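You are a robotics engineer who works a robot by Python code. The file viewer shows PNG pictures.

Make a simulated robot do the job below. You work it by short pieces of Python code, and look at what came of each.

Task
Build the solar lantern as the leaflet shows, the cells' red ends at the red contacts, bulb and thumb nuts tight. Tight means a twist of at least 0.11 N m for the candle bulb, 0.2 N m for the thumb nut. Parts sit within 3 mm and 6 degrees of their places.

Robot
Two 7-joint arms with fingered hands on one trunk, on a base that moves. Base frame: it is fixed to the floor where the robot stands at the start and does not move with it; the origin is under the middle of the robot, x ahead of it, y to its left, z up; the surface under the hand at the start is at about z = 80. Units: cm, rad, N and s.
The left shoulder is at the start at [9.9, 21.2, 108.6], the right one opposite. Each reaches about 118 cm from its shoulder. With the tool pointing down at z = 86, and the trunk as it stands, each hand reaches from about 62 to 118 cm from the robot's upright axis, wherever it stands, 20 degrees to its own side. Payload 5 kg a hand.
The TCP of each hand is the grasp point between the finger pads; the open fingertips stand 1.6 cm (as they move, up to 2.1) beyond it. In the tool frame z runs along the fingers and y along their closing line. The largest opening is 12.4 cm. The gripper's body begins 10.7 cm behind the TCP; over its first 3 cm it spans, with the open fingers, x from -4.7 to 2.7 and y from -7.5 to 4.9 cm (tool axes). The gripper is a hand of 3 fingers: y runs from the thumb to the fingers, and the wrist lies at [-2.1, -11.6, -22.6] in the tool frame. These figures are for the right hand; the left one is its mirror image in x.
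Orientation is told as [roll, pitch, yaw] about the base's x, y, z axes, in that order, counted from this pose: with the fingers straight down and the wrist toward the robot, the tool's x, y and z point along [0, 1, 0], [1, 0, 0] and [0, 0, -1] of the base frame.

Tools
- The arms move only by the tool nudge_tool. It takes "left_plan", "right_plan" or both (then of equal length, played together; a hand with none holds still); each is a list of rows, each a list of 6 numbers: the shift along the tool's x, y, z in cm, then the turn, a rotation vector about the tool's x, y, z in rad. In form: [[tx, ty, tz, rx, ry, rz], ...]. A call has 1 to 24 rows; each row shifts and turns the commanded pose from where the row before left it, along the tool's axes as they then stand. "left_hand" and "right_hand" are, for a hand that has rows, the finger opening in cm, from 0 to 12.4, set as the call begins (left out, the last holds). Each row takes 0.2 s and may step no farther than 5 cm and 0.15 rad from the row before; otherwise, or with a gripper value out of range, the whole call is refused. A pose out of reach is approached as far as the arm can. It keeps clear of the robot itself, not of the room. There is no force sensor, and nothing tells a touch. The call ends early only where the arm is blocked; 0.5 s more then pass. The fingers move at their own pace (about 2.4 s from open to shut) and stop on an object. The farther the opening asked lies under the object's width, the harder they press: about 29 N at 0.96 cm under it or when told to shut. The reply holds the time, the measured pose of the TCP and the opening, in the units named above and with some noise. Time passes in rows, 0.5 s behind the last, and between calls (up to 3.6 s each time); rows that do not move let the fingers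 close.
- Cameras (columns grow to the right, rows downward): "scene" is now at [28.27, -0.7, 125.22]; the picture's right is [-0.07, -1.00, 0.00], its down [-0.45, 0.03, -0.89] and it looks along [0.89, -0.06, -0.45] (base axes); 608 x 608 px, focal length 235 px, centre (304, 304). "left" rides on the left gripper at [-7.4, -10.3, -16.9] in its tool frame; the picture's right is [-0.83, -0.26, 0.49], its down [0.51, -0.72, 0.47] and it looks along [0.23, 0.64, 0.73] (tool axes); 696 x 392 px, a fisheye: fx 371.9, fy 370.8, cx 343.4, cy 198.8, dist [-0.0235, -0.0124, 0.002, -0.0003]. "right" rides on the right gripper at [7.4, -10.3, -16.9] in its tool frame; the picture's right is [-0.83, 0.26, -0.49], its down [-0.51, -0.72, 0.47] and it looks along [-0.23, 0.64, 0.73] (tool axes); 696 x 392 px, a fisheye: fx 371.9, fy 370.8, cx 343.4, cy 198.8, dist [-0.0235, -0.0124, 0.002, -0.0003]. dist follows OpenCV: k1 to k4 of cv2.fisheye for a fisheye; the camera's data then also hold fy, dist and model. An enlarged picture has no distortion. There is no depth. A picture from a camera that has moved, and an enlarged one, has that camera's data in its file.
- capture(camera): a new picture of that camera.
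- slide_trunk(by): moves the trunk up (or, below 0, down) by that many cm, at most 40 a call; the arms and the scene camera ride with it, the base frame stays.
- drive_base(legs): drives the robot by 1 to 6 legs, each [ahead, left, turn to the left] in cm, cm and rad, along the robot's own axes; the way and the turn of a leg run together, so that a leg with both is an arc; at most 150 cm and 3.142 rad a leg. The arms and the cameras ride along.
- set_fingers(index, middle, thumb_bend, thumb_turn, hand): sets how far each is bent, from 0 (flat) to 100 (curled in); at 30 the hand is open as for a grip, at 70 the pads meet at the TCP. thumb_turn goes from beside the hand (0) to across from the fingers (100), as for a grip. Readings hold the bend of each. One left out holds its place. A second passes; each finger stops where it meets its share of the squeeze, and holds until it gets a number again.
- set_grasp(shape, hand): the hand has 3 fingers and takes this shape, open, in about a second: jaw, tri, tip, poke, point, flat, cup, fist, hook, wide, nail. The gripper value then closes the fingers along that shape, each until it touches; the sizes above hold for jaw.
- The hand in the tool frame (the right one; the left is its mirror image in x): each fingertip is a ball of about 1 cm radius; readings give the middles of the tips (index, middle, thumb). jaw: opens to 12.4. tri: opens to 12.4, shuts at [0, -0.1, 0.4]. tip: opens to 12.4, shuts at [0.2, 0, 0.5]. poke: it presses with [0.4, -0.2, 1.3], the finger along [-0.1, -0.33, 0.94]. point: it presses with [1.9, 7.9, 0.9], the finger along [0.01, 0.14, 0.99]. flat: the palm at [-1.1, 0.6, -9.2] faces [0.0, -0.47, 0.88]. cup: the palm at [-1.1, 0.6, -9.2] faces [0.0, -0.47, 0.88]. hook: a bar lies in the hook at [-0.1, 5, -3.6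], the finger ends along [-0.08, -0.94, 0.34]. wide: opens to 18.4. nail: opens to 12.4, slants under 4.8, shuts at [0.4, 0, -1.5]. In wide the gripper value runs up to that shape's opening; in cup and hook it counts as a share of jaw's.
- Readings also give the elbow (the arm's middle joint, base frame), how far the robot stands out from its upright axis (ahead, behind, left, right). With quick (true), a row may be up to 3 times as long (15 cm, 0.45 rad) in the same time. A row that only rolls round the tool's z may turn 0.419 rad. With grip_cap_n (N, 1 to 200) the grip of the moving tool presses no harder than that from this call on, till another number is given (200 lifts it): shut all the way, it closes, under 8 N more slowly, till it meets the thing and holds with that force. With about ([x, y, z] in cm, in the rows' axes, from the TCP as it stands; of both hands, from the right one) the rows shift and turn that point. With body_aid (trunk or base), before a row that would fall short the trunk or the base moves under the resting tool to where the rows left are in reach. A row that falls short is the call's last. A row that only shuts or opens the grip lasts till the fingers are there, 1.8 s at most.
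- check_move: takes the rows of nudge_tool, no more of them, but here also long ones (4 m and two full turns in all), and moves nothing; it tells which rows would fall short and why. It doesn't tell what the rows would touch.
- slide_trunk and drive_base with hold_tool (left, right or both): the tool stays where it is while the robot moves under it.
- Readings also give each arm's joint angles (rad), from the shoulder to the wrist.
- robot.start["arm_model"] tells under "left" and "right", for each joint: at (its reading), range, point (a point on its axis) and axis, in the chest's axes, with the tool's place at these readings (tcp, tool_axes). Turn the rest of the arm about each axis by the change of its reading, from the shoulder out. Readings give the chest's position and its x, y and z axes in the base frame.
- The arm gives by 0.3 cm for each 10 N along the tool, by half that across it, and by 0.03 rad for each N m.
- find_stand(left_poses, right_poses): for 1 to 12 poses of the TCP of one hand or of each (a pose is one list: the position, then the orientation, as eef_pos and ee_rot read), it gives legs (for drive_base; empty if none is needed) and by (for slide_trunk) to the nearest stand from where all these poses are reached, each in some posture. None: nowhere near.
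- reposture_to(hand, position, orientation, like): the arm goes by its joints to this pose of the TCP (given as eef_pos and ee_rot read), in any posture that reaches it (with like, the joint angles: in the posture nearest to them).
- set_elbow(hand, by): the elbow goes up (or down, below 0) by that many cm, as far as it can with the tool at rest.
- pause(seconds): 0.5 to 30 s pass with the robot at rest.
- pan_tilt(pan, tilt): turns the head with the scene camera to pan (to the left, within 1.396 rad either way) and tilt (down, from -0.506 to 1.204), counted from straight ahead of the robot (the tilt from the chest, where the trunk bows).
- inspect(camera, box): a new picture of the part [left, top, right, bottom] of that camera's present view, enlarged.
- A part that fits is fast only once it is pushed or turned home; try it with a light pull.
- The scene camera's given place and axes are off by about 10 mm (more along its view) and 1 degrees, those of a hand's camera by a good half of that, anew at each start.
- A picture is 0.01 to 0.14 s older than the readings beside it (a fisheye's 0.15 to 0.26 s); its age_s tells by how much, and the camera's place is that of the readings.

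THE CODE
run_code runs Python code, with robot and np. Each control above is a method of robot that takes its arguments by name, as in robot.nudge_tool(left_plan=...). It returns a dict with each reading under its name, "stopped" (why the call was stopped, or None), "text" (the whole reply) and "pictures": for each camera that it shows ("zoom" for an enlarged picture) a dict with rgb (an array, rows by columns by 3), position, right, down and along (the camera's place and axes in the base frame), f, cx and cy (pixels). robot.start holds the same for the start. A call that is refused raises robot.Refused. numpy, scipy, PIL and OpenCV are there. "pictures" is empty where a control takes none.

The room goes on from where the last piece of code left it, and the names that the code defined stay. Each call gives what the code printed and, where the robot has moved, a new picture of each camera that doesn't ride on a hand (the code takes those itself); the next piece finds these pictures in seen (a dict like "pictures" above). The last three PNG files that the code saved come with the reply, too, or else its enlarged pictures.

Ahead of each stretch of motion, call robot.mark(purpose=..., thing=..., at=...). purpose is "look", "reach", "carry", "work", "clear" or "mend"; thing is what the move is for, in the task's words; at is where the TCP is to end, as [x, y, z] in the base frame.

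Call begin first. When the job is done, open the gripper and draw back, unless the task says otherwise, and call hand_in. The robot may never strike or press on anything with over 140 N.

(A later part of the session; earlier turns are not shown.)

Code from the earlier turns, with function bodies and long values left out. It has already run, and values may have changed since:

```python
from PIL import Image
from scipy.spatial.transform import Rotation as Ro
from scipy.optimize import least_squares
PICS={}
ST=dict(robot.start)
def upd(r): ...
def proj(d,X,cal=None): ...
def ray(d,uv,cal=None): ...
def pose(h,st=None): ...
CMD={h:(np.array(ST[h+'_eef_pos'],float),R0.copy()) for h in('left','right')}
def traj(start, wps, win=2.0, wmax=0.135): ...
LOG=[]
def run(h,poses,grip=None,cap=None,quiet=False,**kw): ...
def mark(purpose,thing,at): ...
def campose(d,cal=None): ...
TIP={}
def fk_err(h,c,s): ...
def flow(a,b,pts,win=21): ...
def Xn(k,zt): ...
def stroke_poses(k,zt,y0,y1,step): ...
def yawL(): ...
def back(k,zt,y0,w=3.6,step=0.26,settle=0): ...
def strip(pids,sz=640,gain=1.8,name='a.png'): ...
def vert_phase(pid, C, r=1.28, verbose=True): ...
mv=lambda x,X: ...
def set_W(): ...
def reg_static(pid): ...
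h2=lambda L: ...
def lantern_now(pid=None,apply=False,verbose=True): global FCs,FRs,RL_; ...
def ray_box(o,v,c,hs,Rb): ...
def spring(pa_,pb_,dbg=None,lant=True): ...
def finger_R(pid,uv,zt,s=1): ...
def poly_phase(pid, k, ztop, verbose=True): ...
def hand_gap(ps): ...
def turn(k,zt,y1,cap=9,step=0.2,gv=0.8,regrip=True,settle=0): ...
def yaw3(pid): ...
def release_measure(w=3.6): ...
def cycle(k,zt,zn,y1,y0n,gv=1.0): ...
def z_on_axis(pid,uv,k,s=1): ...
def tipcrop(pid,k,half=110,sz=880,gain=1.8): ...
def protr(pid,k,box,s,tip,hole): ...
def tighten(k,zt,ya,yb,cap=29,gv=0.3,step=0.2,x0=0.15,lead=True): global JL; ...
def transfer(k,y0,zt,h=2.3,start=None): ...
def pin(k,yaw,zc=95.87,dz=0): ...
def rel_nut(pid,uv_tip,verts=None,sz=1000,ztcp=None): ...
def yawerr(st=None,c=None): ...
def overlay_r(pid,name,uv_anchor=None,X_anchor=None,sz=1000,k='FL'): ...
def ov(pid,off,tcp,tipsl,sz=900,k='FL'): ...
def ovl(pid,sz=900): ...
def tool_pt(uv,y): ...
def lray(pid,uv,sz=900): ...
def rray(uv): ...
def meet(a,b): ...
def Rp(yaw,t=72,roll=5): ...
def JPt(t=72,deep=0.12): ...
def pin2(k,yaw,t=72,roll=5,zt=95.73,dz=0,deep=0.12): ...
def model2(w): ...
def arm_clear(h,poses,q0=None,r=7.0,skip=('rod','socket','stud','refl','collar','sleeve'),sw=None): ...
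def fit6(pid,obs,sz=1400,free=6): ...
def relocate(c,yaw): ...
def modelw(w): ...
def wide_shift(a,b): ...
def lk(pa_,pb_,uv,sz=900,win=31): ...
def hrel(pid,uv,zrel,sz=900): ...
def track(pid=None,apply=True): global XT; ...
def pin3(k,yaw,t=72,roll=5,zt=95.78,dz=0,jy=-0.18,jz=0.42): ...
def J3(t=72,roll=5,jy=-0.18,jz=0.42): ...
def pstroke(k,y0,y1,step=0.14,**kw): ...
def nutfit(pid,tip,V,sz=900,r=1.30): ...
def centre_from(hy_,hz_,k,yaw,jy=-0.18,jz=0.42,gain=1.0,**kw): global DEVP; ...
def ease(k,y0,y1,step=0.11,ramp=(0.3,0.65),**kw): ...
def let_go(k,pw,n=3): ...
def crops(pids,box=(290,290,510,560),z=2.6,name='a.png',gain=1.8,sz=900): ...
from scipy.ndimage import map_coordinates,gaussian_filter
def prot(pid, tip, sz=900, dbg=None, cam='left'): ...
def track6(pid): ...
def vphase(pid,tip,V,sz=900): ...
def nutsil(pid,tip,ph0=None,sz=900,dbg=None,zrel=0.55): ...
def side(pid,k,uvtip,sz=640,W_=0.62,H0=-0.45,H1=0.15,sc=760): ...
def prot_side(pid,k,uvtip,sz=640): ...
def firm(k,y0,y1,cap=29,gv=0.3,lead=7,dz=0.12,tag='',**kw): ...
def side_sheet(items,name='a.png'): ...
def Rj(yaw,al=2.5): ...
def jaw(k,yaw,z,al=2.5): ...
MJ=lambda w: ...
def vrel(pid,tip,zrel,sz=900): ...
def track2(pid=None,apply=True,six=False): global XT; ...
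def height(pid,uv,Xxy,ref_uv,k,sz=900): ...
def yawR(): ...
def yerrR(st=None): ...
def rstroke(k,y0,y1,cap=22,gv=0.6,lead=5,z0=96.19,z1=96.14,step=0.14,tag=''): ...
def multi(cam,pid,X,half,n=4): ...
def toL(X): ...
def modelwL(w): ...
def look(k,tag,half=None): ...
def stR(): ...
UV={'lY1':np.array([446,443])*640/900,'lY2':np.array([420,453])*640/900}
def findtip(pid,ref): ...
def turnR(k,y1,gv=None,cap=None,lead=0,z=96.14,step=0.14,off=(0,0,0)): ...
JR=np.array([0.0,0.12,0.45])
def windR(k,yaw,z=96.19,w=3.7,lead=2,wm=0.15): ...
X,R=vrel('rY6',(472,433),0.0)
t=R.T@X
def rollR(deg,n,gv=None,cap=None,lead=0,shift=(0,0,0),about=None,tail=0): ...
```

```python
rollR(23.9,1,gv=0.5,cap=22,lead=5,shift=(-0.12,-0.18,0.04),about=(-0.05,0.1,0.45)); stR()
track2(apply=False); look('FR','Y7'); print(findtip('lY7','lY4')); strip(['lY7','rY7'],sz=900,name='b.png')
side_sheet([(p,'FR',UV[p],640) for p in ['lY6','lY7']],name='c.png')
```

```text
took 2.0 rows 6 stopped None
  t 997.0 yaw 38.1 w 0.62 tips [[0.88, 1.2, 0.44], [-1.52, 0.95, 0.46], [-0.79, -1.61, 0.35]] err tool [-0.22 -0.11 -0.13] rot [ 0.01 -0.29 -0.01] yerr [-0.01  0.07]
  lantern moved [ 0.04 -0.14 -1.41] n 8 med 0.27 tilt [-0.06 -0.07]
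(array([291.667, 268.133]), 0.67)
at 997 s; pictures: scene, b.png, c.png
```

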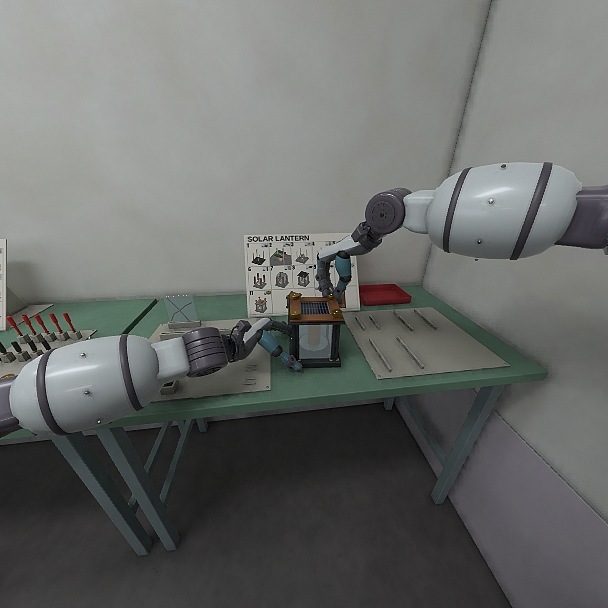

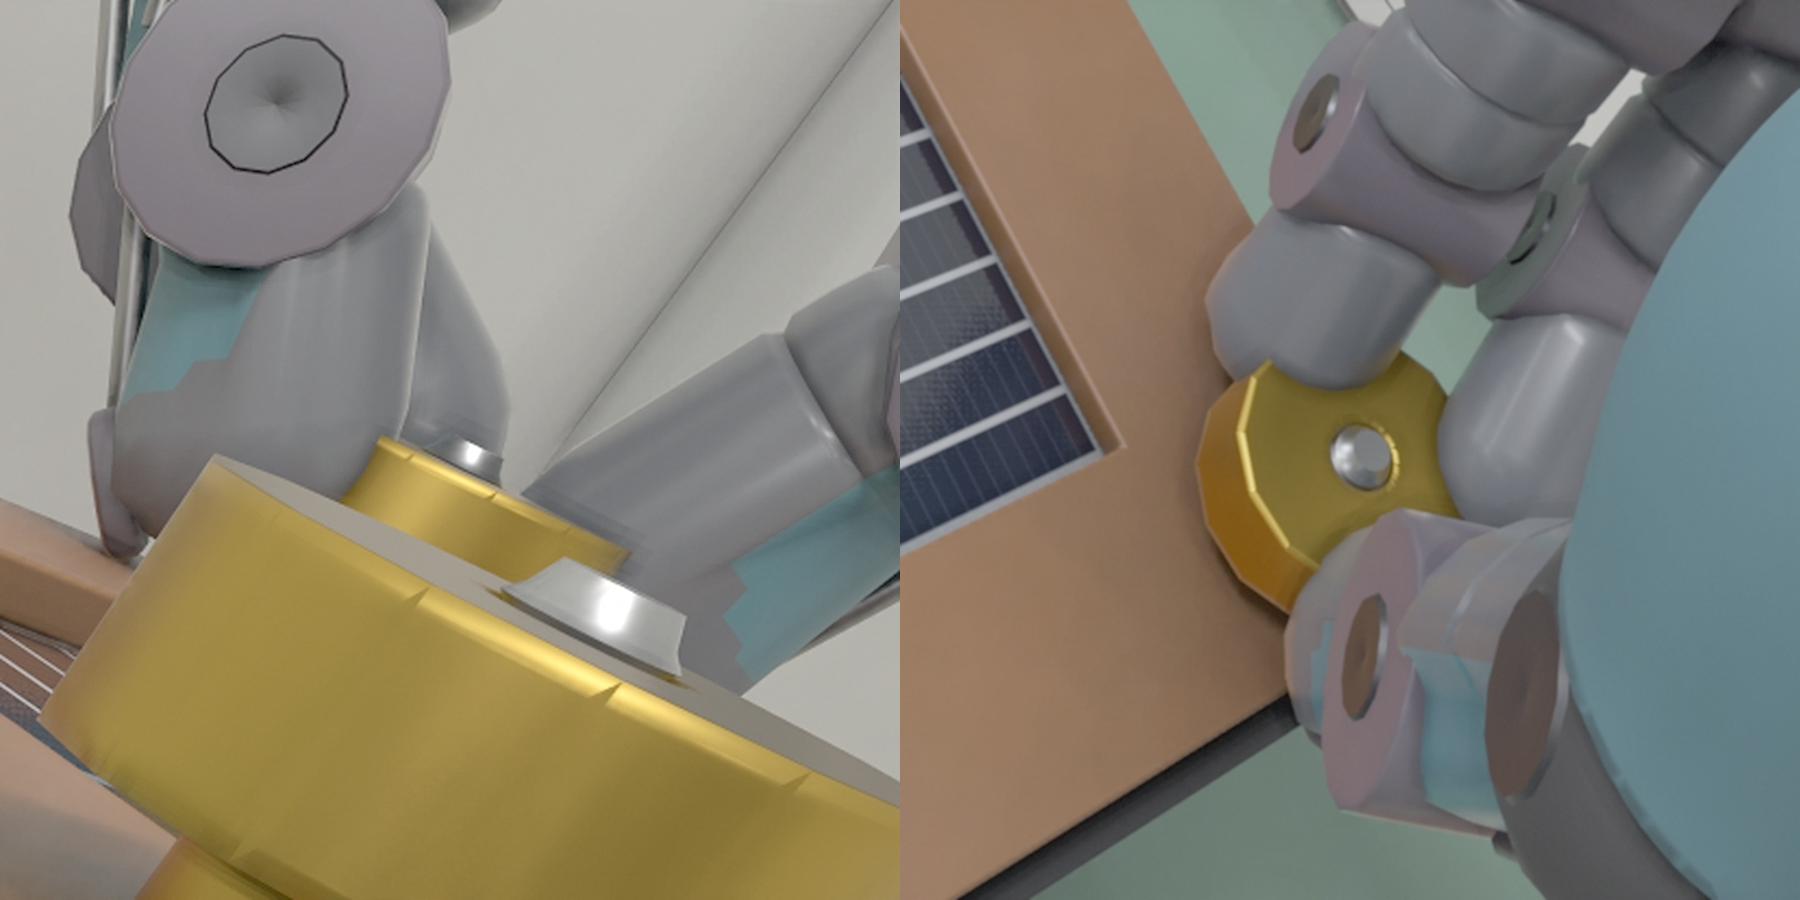

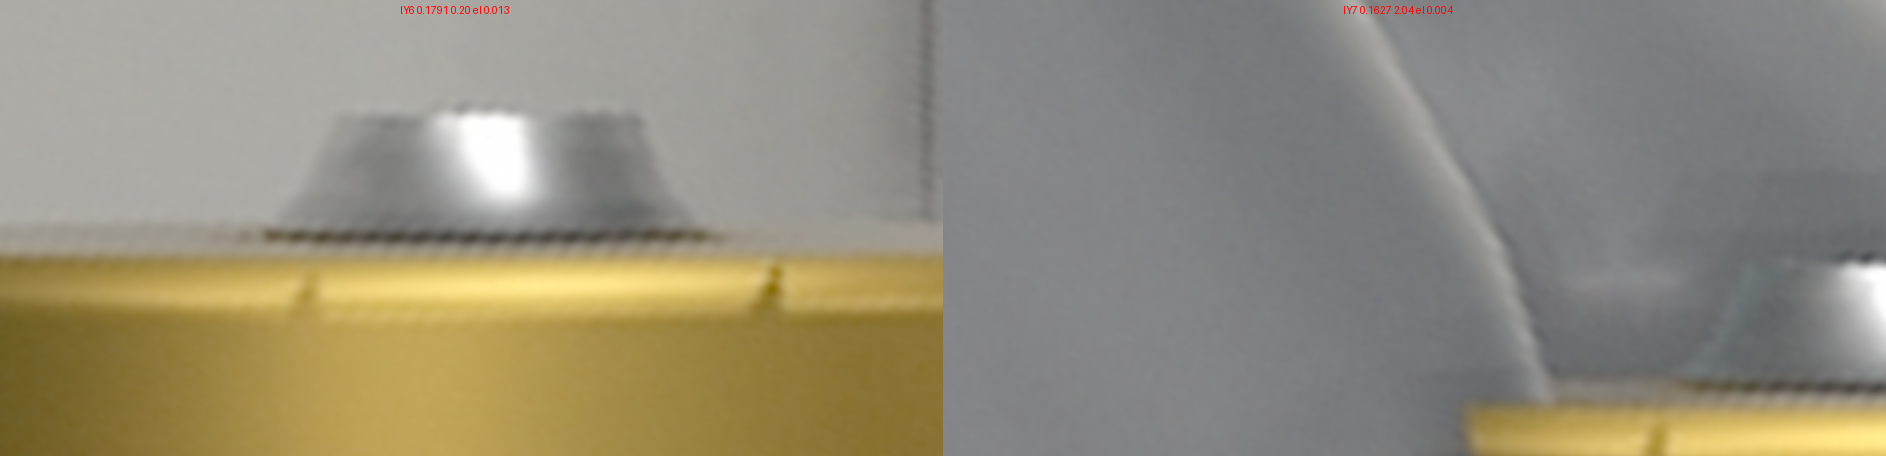

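```python
UV['lY7']=np.array([337,318.]); side_sheet([(p,'FR',UV[p],640) for p in ['lY6','lY7']],name='c.png')
X,R=vrel('rY7',(468,452),0.03); print('nut in tool',(R.T@X).round(2)); print(ST['right_bend'])
import textwrap
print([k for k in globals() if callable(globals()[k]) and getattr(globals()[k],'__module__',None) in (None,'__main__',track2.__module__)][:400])
```

```text
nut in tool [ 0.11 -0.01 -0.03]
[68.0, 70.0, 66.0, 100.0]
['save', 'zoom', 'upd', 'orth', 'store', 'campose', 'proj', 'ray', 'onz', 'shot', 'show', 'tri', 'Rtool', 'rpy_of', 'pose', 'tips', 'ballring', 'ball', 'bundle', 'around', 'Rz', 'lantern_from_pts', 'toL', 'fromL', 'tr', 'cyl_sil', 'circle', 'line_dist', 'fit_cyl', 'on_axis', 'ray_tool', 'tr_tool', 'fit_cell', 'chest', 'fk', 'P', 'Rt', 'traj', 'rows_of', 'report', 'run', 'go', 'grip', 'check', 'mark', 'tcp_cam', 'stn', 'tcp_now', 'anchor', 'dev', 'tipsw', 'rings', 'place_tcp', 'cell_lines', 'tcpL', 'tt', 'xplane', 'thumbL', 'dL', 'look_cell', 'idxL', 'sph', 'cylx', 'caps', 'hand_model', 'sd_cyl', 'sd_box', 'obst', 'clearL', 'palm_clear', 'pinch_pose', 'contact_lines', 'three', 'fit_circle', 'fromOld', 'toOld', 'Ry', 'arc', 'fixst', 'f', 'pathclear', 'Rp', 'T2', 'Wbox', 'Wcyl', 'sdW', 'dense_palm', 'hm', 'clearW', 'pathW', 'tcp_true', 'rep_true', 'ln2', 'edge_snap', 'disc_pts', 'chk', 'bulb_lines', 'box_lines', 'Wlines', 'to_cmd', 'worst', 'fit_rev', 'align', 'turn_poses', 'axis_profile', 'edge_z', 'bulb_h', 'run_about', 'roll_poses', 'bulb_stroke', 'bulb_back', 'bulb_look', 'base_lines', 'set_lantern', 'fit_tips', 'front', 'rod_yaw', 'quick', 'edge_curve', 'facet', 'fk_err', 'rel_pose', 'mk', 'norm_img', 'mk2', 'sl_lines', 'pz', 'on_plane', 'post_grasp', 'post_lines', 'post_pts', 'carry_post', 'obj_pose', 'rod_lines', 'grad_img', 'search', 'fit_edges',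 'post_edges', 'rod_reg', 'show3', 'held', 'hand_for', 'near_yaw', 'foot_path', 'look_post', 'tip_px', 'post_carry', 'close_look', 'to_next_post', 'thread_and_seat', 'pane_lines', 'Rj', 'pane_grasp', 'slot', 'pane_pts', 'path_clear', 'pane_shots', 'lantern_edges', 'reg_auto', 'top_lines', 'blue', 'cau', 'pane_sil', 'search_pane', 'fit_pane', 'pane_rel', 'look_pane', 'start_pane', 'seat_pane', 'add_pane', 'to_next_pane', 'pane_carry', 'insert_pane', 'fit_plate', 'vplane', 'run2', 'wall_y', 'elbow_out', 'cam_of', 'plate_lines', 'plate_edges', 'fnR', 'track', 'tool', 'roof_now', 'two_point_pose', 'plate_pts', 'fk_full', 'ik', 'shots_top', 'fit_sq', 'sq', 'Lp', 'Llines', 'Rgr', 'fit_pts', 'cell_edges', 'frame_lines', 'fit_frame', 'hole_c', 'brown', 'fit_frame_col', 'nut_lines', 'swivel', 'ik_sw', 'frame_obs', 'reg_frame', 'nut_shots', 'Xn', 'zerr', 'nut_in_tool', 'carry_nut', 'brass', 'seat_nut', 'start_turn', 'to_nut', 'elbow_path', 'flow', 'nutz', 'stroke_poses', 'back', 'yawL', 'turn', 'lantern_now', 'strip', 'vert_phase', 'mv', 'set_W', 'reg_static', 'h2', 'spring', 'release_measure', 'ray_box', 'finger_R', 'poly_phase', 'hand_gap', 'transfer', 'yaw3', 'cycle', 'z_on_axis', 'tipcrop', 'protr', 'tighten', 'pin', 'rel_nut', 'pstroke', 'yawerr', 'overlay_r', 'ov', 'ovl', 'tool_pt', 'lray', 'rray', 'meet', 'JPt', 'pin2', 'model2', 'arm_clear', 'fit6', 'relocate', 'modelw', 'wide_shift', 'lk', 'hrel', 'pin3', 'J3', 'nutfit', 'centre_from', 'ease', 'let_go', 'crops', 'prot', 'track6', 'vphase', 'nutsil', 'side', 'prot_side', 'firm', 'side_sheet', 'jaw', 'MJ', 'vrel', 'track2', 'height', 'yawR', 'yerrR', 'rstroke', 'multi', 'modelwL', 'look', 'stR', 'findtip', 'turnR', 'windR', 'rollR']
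at 997 s; pictures: c.png
```

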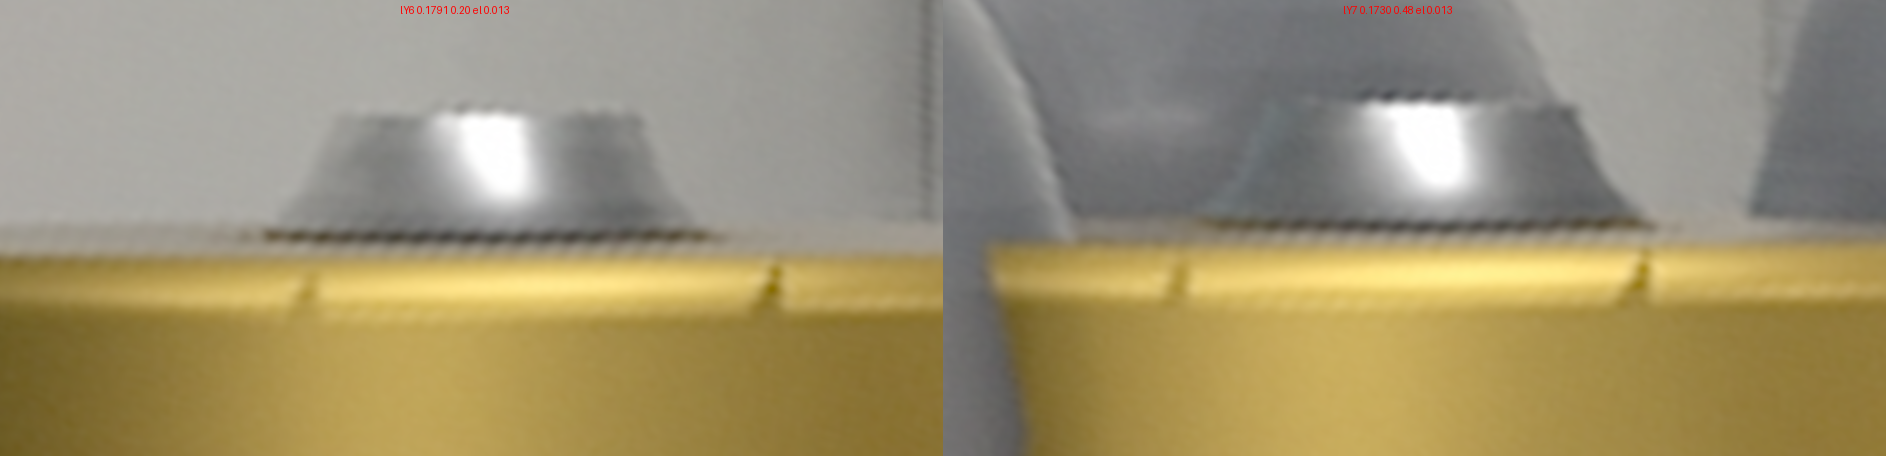

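```python
import matplotlib
```

```text
Traceback (most recent call last):
  File "code469", line 2, in <module>
    import matplotlib
ModuleNotFoundError: No module named 'matplotlib'
at 997 s; pictures: none, as the robot has not moved
```

```python
from scipy.ndimage import gaussian_filter1d
def side2(pid,k,uv,D,sz=640,W_=0.62,H0=-0.45,H1=0.15,sc=760):
    d=PICS[pid]; o=campose(d)[0]; s=sz/d['rgb'].shape[1]; oo,v=ray(d,np.array(uv)/s); T=o+v*D/np.linalg.norm(v[:2])
    f=np.r_[v[:2]/np.linalg.norm(v[:2]),0]; e=np.array([f[1],-f[0],0]); xs=np.arange(-W_,W_,1/sc); zs=np.arange(H1,H0,-1/sc)
    q=proj(d,T+xs[None,:,None]*e+zs[:,None,None]*np.array([0,0,1.]))-0.5
    return np.stack([map_coordinates(d['rgb'][...,i].astype(float),[q[...,1],q[...,0]],order=3) for i in range(3)],-1)
def sub(g,a,b,w=10):
    j=a+g[a:b].argmax(); ii=np.arange(j-w,j+w+1); ww=(g[ii]-0.4*g[j]).clip(0); return (ww@ii)/ww.sum()
def meas(pid,k,xc,D=None,uv=None,y0=113):
    uv=UV[pid] if uv is None else uv
    D=D or np.linalg.norm((TIP[k]-campose(PICS[pid])[0])[:2]); im=side2(pid,k,uv,D); L=im.mean(2); Y=im[...,0]-im[...,2]
    out={}
    for nm,(a,b) in dict(topL=(-135,-75),topR=(65,135),hl=(-25,25)).items():
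        pr=gaussian_filter1d(L[:,xc+a:xc+b].mean(1),1.5); g=np.gradient(pr)*(1 if nm=='hl' else -1); out[nm]=sub(g,y0-18,y0+14)
    pr=gaussian_filter1d(L[:,xc-150:xc+150].mean(1),1.5); out['hole']=sub(gaussian_filter1d(pr,12)-pr,y0+105,y0+140,6)
    pr=gaussian_filter1d(Y[:,xc-150:xc+150].mean(1),1.5); out['rim']=sub(np.gradient(pr),int(out['hole'])+8,int(out['hole'])+45)
    pr=gaussian_filter1d(L[:,xc-150:xc+150].mean(1),1.5); out['ch']=sub(-np.gradient(pr),int(out['rim'])+40,int(out['rim'])+80)
    print(pid,'D %.2f'%D,{k_:round(float(v),1) for k_,v in out.items()},'hole-top %.1f %.1f %.1f rim-hole %.1f'%(out['hole']-out['topL'],out['hole']-out['topR'],out['hole']-out['hl'],out['rim']-out['hole'])); return out
o=lambda p:campose(PICS[p])[0]
Tq=np.array([85.88,-12.31,96.26]); T2=Tq+[0.045,-0.01,0]
UV['lqFR']=np.array([314,326.])
for p,xc,T,y0 in [('lqFR',503,Tq,129),('lY1',490,Tq,113),('lY2',490,T2,113),('lY5',492,T2+[0.23,-0.11,0],113),('lY6',490,TIP['FR'],114),('lY7',480,TIP['FR']+[-0.08,-0.26,0],103)]:
    meas(p,'FR',xc,np.linalg.norm((T-o(p))[:2]),y0=y0)
print(TIP)
```

```text
lqFR D 26.04 {'topL': 130.4, 'topR': 130.3, 'hl': 129.6, 'hole': 250.4, 'rim': 274.2, 'ch': 312.9} hole-top 120.0 120.1 120.8 rim-hole 23.8
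lY1 D 24.86 {'topL': 114.8, 'topR': 114.7, 'hl': 115.7, 'hole': 236.4, 'rim': 262.2, 'ch': 300.6} hole-top 121.6 121.7 120.7 rim-hole 25.8
lY2 D 25.02 {'topL': 112.2, 'topR': 112.3, 'hl': 113.5, 'hole': 233.6, 'rim': 257.5, 'ch': 295.9} hole-top 121.4 121.3 120.1 rim-hole 24.0
lY5 D 25.41 {'topL': 121.9, 'topR': 112.0, 'hl': 112.6, 'hole': 234.3, 'rim': 254.4, 'ch': 293.4} hole-top 112.4 122.3 121.7 rim-hole 20.1
lY6 D 25.65 {'topL': 115.1, 'topR': 113.2, 'hl': 114.6, 'hole': 237.0, 'rim': 258.4, 'ch': 297.5} hole-top 121.9 123.8 122.4 rim-hole 21.4
lY7 D 25.83 {'topL': 108.8, 'topR': 109.7, 'hl': 103.6, 'hole': 226.3, 'rim': 248.1, 'ch': 288.1} hole-top 117.5 116.6 122.7 rim-hole 21.8
{'NL': array([76.038, -2.724, 96.26 ]), 'NR': array([ 76.102, -12.724,  96.26 ]), 'FL': array([86.038, -2.66 , 96.26 ]), 'FR': array([ 86.102, -12.66 ,  96.26 ])}
at 997 s; pictures: none, as the robot has not moved
```

```python
def topview(pid,tip,sz=900,W_=1.45,sc=240,dz=-0.16,ztip=96.26):
    d=PICS[pid]; s=sz/d['rgb'].shape[1]; oo,v=ray(d,np.array(tip)/s); T=oo+v*(ztip-oo[2])/v[2]
    xs=np.arange(-W_,W_,1/sc); G=T+np.array([0,0,dz])+(-xs)[:,None,None]*np.array([1.,0,0])+(-xs)[None,:,None]*np.array([0,1.,0])
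    q=proj(d,G)-0.5
    return np.stack([map_coordinates(d['rgb'][...,i].astype(float),[q[...,1],q[...,0]],order=3) for i in range(3)],-1)
ims=[topview('rY1',(470,420)),topview('rY2',(457,425)),topview('rY6',(472,433))]
def hp(im,s1=3,s2=25,g=25):
    L=im[...,:2].mean(2); h=gaussian_filter(L,s1)-gaussian_filter(L,s2); return np.repeat((128+g*h).clip(0,255)[...,None],3,2)
Image.fromarray(np.vstack([np.hstack([(255*(i.clip(0,255)/255)**(1/1.8)) for i in ims]),np.hstack([hp(i) for i in ims])]).astype(np.uint8)).save('b.png')
```

```text
at 997 s; pictures: none, as the robot has not moved
```

View /workdir/runs/start0/b.png

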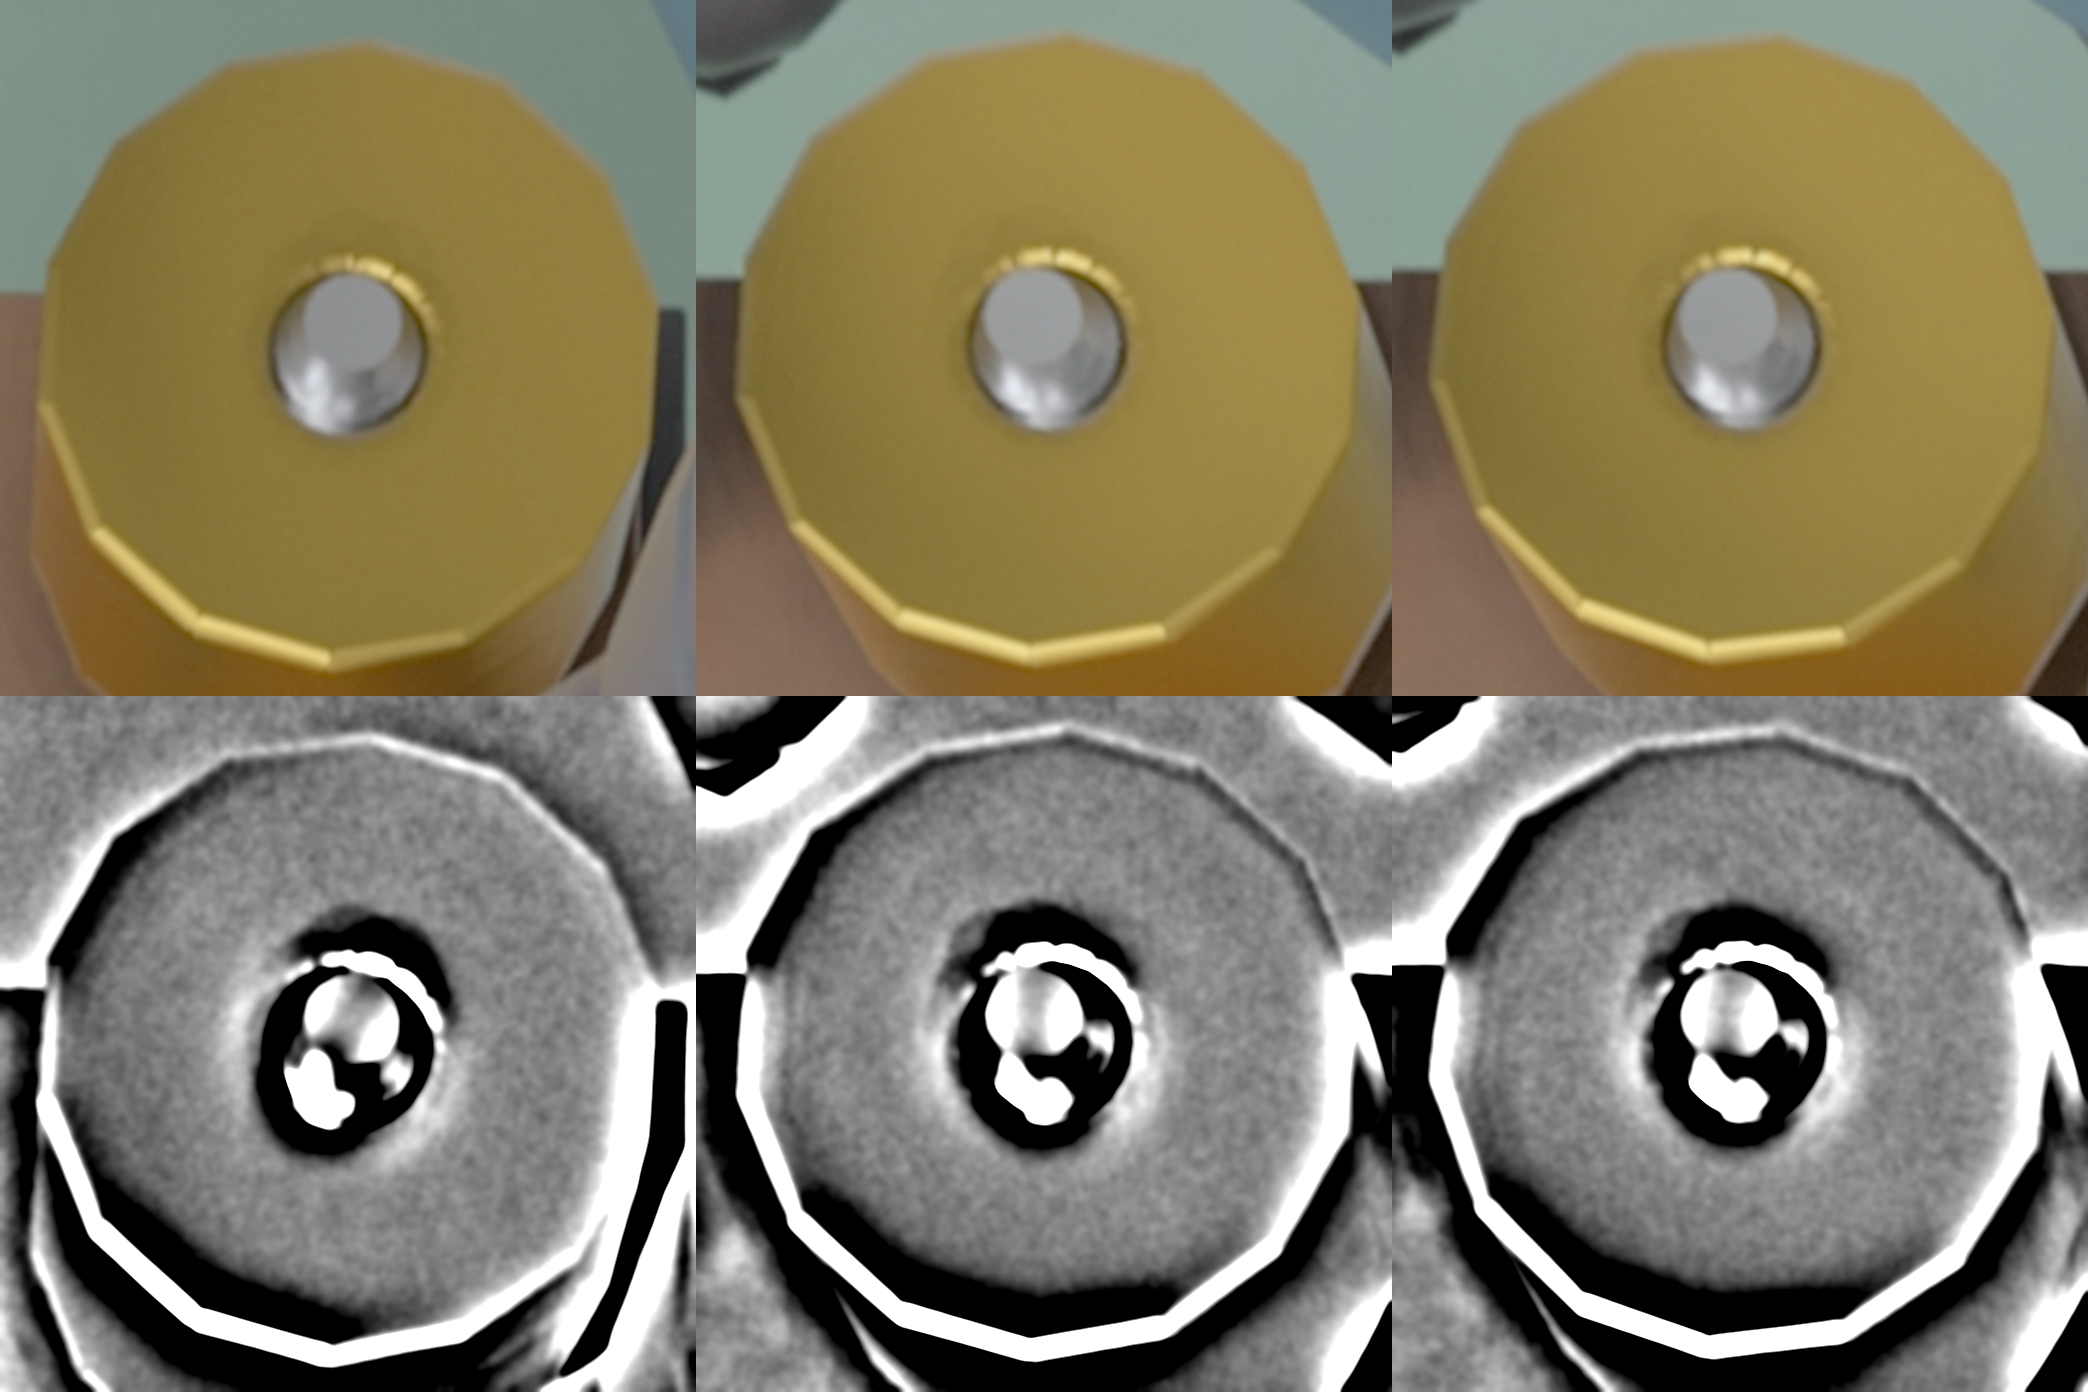

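```python
def regm(A,B,mask,rot=False,c=(348,348),x0=(0,0,0)):
    yy,xx=np.nonzero(mask); a=A[yy,xx]
    def res(x):
        th=np.radians(x[2]) if rot else 0; s=1+(x[3] if rot else 0); dx=xx-c[0]; dy=yy-c[1]
        X=c[0]+s*(np.cos(th)*dx-np.sin(th)*dy)+x[0]; Y=c[1]+s*(np.sin(th)*dx+np.cos(th)*dy)+x[1]
        b=np.stack([map_coordinates(B[...,i],[Y,X],order=1) for i in range(3)],-1); g=(a*b).sum()/(b*b).sum(); return (g*b-a).ravel()
    q=least_squares(res,list(x0)+[0.] if rot else list(x0[:2]),diff_step=None,x_scale=[1,1,.3,.003] if rot else 1,loss='soft_l1',f_scale=3); return q.x,np.sqrt(np.mean(q.fun**2))
A=gaussian_filter(ims[1],(1,1,0)); B=gaussian_filter(ims[2],(1,1,0)); yy,xx=np.mgrid[:696,:696]
rr=np.hypot(xx-351,yy-350); rt=np.hypot(xx-336,yy-316)
print('outline',regm(A,B,(rr>280)&(rr<325)&((xx+yy)%3==0),True,(351,350),(0,0,2.5)))
print('rod top',regm(A,B,(rt>30)&(rt<60)&(rr<68)))
print('ring',regm(A,B,(rr>70)&(rr<100)&(rt>60),True,(351,350),(0,0,2.5)))
print('cone',regm(A,B,(rr<62)))
for p,t in(('rY2',(457,425)),('rY6',(472,433))):
    v=ray(PICS[p],np.array(t)*696/900)[1]; print(v[:2]/-v[2])
```

```text
outline (array([-1.571, -0.815,  2.87 , -0.003]), np.float64(5.5426754300342544))
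rod top (array([-1.327,  0.13 ]), np.float64(1.7810620556957713))
ring (array([-1.568, -0.87 ,  3.004, -0.004]), np.float64(3.973129754079508))
cone (array([-1.616,  0.027]), np.float64(2.4234267781358607))
[0.732 0.348]
[0.706 0.337]
at 997 s; pictures: none, as the robot has not moved
```

```python
print(len(LOG))
for h,c,s in LOG:
    if s['time_s']>800 and s['time_s']<965 and h=='left':
        R=c[1]; e=fk_err(h,c,s); k=min(TIP,key=lambda k:np.linalg.norm((TIP[k]+[0,-1.5,0]-c[0])[:2])); ft=s[h+'_fingertips']
        print('%.1f %s %s yaw %.0f tilt %.0f z %.2f w %.2f ye %.2f pe %s tips %s'%(s['time_s'],k,s[h+'_shape'],np.degrees(np.arctan2(R[1,1],R[0,1])),np.degrees(np.arccos(-R[2,2])),c[0][2],s[h+'_width'],e[1][2],(R.T@e[0]).round(1),str(ft).replace(' ','')))
```

```text
352
803.4 FR jaw yaw 88 tilt 0 z 96.41 w 3.58 ye 0.20 pe [0.1 0.2 0. ] tips [[-0.81,2.71,0.48],[1.44,2.66,0.53],[-0.04,-2.86,0.36]]
808.5 FR jaw yaw -124 tilt 0 z 96.41 w 1.46 ye 0.04 pe [-0.5 -0.1  0. ] tips [[-0.94,1.59,0.55],[1.6,1.84,0.47],[-0.2,-1.74,0.41]]
813.6 FR jaw yaw 88 tilt 0 z 96.39 w 3.59 ye -0.17 pe [0.1 0.2 0.1] tips [[-0.93,2.76,0.51],[1.52,2.66,0.47],[-0.02,-2.93,0.45]]
819.0 FR jaw yaw -124 tilt 0 z 96.39 w 0.96 ye 0.34 pe [-0.3 -0.2 -0. ] tips [[-0.89,1.54,0.5],[1.56,1.35,0.56],[-0.21,-1.63,0.44]]
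820.8 FR jaw yaw -124 tilt 0 z 96.39 w 3.61 ye 0.17 pe [-0.3 -0.   0. ] tips [[-0.83,2.69,0.47],[1.62,2.74,0.42],[0.01,-3.01,0.42]]
825.9 FL jaw yaw 90 tilt 0 z 96.58 w 3.83 ye 0.00 pe [0.2 0.2 0.2] tips [[-0.79,2.75,0.46],[1.62,2.74,0.42],[0.01,-3.04,0.35]]
832.2 FL jaw yaw -152 tilt 0 z 96.56 w 1.66 ye -0.08 pe [-0.3  0.1  0.2] tips [[-0.9,1.68,0.51],[1.62,1.6,0.5],[-0.06,-1.95,0.36]]
837.5 FL jaw yaw 98 tilt 0 z 96.56 w 3.56 ye -0.01 pe [0.2 0.1 0. ] tips [[-0.92,2.73,0.52],[1.62,2.86,0.48],[0.06,-2.9,0.42]]
843.2 FL jaw yaw -152 tilt 0 z 96.56 w 1.89 ye 0.22 pe [-0.4 -0.1  0.1] tips [[-0.94,1.76,0.54],[1.6,1.75,0.37],[0.04,-1.81,0.35]]
848.6 FL jaw yaw 98 tilt 0 z 96.54 w 3.79 ye 0.28 pe [0.  0.1 0.1] tips [[-0.76,2.82,0.5],[1.63,2.78,0.44],[0.0,-2.83,0.33]]
854.3 FL jaw yaw -152 tilt 0 z 96.54 w 1.71 ye 0.57 pe [-0.5 -0.4 -0. ] tips [[-0.87,1.73,0.56],[1.55,1.69,0.52],[-0.04,-1.84,0.33]]
859.8 FL jaw yaw 98 tilt 0 z 96.48 w 3.78 ye 0.56 pe [0.  0.2 0. ] tips [[-0.9,2.66,0.51],[1.52,2.81,0.49],[0.01,-2.93,0.32]]
865.7 FL jaw yaw -152 tilt 0 z 96.48 w 1.34 ye 0.32 pe [-0.4 -0.1  0. ] tips [[-0.91,1.37,0.49],[1.44,1.61,0.46],[-0.23,-1.85,0.28]]
870.9 FL jaw yaw 98 tilt 0 z 96.43 w 3.65 ye 0.63 pe [0.1 0.1 0.1] tips [[-0.88,2.66,0.53],[1.57,2.75,0.45],[0.0,-2.86,0.34]]
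876.6 FL jaw yaw -152 tilt 0 z 96.43 w 1.06 ye 0.47 pe [-0.4 -0.   0.1] tips [[-0.78,1.2,0.53],[1.59,1.53,0.54],[-0.12,-1.81,0.39]]
882.1 FL jaw yaw 98 tilt 0 z 96.41 w 3.78 ye 0.89 pe [0.  0.2 0.2] tips [[-0.88,2.71,0.5],[1.68,2.76,0.57],[0.02,-2.87,0.26]]
887.9 FL jaw yaw -152 tilt 0 z 96.41 w 1.24 ye 0.92 pe [-0.4 -0.2  0. ] tips [[-0.93,1.36,0.45],[1.59,1.43,0.56],[-0.07,-1.79,0.36]]
894.4 FL jaw yaw 9 tilt 37 z 100.63 w 3.94 ye 0.74 pe [ 0.2 -0.2 -0.1] tips [[-0.75,2.83,0.57],[1.57,2.75,0.49],[-0.08,-3.01,0.32]]
896.3 FL jaw yaw 55 tilt 55 z 100.65 w 3.94 ye 0.90 pe [ 0.4  0.1 -0.2] tips [[-0.75,2.83,0.57],[1.57,2.75,0.49],[-0.08,-3.01,0.32]]
901.1 FL tip yaw 50 tilt 55 z 97.45 w 3.92 ye 0.74 pe [ 0.2 -0.  -0.1] tips [[-0.05,2.81,0.45],[1.29,-0.43,-5.72],[-0.03,-3.11,0.29]]
902.4 FL tip yaw 50 tilt 55 z 96.15 w 3.89 ye 0.86 pe [ 0.3  0.1 -0.1] tips [[-0.05,2.81,0.45],[1.29,-0.43,-5.72],[-0.03,-3.11,0.29]]
903.9 FL tip yaw 50 tilt 55 z 96.15 w 1.11 ye 0.49 pe [-0.1 -0.3 -0.2] tips [[-0.96,0.68,0.4],[1.31,-0.38,-6.48],[0.15,-1.22,0.07]]
907.7 FL tip yaw 38 tilt 72 z 95.93 w 4.05 ye 0.74 pe [ 0.3  0.  -0.1] tips [[-0.01,2.94,0.49],[1.3,-0.38,-5.8],[0.01,-3.03,0.24]]
911.5 FL tip yaw 38 tilt 72 z 95.93 w 4.05 ye 0.66 pe [ 0.2 -0.1 -0.2] tips [[-0.01,2.94,0.49],[1.3,-0.38,-5.8],[0.01,-3.03,0.24]]
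914.1 FL tip yaw 38 tilt 72 z 95.89 w 2.18 ye 0.73 pe [ 0.2  0.  -0.1] tips [[-0.35,1.81,0.57],[1.26,-0.4,-6.19],[-0.06,-2.01,0.34]]
916.8 FL tip yaw -12 tilt 72 z 95.83 w 1.69 ye 1.13 pe [ 0.2 -0.2  0.1] tips [[-0.46,1.27,0.33],[1.18,-0.23,-7.15],[-0.12,-1.84,0.14]]
917.9 FL tip yaw -33 tilt 72 z 95.78 w 1.39 ye 0.81 pe [ 0.1 -0.3  0.2] tips [[-0.44,1.29,0.5],[1.21,-0.24,-7.07],[-0.12,-1.85,0.28]]
919.6 FL tip yaw -33 tilt 72 z 95.78 w 3.94 ye 0.77 pe [ 0.2 -0.2  0. ] tips [[-0.05,2.94,0.49],[1.17,-0.46,-5.74],[-0.06,-2.84,0.3]]
923.0 FL tip yaw 42 tilt 72 z 95.76 w 3.94 ye 1.07 pe [ 0.1  0.2 -0.1] tips [[-0.27,2.83,0.58],[1.17,-0.46,-5.74],[0.02,-3.03,0.31]]
928.4 FL tip yaw -32 tilt 72 z 95.76 w 0.82 ye 1.82 pe [ 0.1 -0.  -0.3] tips [[-0.31,1.79,0.76],[1.19,-0.42,-6.19],[-0.16,-2.7,0.61]]
931.1 FL tip yaw -32 tilt 72 z 95.76 w 3.43 ye 1.06 pe [ 0.2 -0.2 -0.1] tips [[-0.37,2.28,0.47],[1.28,-0.19,-5.44],[-0.05,-2.94,0.26]]
935.1 FL tip yaw 40 tilt 72 z 95.90 w 4.11 ye 0.82 pe [ 0.3  0.1 -0.3] tips [[-0.17,3.02,0.49],[1.28,-0.34,-5.57],[-0.05,-2.94,0.26]]
937.2 FL tip yaw 40 tilt 72 z 95.90 w 2.30 ye 0.76 pe [ 0.2 -0.1 -0.1] tips [[-0.15,1.91,0.38],[1.25,-0.37,-7.07],[0.02,-2.16,0.29]]
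940.2 FL tip yaw -24 tilt 72 z 95.88 w 2.00 ye 1.17 pe [ 0.3 -0.3 -0.2] tips [[-0.34,1.66,0.42],[1.23,-0.18,-7.19],[-0.03,-1.69,0.26]]
942.0 FL tip yaw -24 tilt 72 z 95.88 w 3.73 ye 0.85 pe [ 0.1 -0.3  0. ] tips [[-0.1,2.93,0.5],[1.4,-0.43,-5.68],[0.08,-3.06,0.38]]
944.9 FL tip yaw 32 tilt 72 z 95.89 w 3.73 ye 0.60 pe [ 0.2 -0.1 -0.2] tips [[-0.1,2.93,0.5],[1.4,-0.43,-5.68],[0.08,-3.06,0.38]]
946.8 FL tip yaw 32 tilt 72 z 95.76 w 1.94 ye 1.36 pe [ 0.4  0.1 -0.4] tips [[-0.28,1.63,0.32],[1.24,-0.38,-6.71],[0.09,-1.73,0.19]]
949.4 FL tip yaw -7 tilt 72 z 95.80 w 1.06 ye 1.82 pe [ 0.   0.  -1.1] tips [[-0.29,1.82,0.62],[1.16,-0.12,-6.46],[-0.02,-1.88,0.46]]
950.3 FL tip yaw -7 tilt 72 z 95.80 w 1.17 ye 1.61 pe [ 0.2  0.  -1.1] tips [[-0.29,1.82,0.62],[1.17,-0.13,-7.0],[-0.11,-1.82,0.43]]
952.2 FL tip yaw -7 tilt 72 z 95.80 w 3.93 ye 1.03 pe [ 0.2 -0.2 -0.2] tips [[-0.09,3.05,0.56],[1.29,-0.37,-5.68],[-0.02,-3.01,0.33]]
954.9 FL tip yaw -27 tilt 72 z 95.86 w 1.82 ye 1.35 pe [ 0.1 -0.1 -0.3] tips [[-0.32,1.62,0.36],[1.36,-0.37,-7.14],[-0.1,-1.87,0.27]]
957.5 FL tip yaw -27 tilt 72 z 95.86 w 3.93 ye 1.00 pe [ 0.1 -0.2 -0. ] tips [[-0.08,2.95,0.47],[1.34,-0.42,-5.63],[0.07,-3.04,0.35]]
959.0 FL tip yaw -2 tilt 72 z 95.88 w 3.86 ye 0.94 pe [ 0.2 -0.2 -0. ] tips [[-0.07,2.94,0.49],[1.34,-0.42,-5.63],[0.07,-3.04,0.35]]
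963.0 FL tip yaw -28 tilt 72 z 95.86 w 0.66 ye 0.80 pe [-0.4 -0.6  0.2] tips [[-0.62,0.17,0.1],[1.35,-0.37,-5.94],[0.11,-1.34,0.3]]
964.5 FL tip yaw -28 tilt 72 z 97.16 w 4.31 ye 0.85 pe [ 0.1 -0.2  0. ] tips [[-0.1,3.0,0.51],[1.25,-0.49,-5.66],[0.05,-3.09,0.19]]
at 997 s; pictures: none, as the robot has not moved
```

```python
track2()
JR=np.array([-0.3,0.1,0.45])
windR('FR',70,lead=3); stR()
track2(); look('FR','Y8'); print(findtip('lY8','lY6')); strip(['lY8','rY8'],sz=900,name='b.png')
side_sheet([(p,'FR',UV[p],640) for p in ['lY6','lY8']],name='c.png')
```

```text
lantern moved [ 0.03 -0.15 -1.38] n 9 med 0.22 tilt [-0.03 -0.07]
  t 999.1 yaw 70.0 w 3.54 tips [[0.77, 2.69, 0.52], [-1.61, 2.81, 0.52], [-0.01, -3.04, 0.28]] err tool [-0.12 -0.15  0.02] rot [-0.04 -0.14 -0.2 ] yerr [-0.2   0.01]
  lantern moved [-0.1  -0.27 -1.64] n 9 med 0.36 tilt [-0.06 -0.13]
(array([299.667, 332.133]), 0.95)
at 999 s; pictures: scene, b.png, c.png
```

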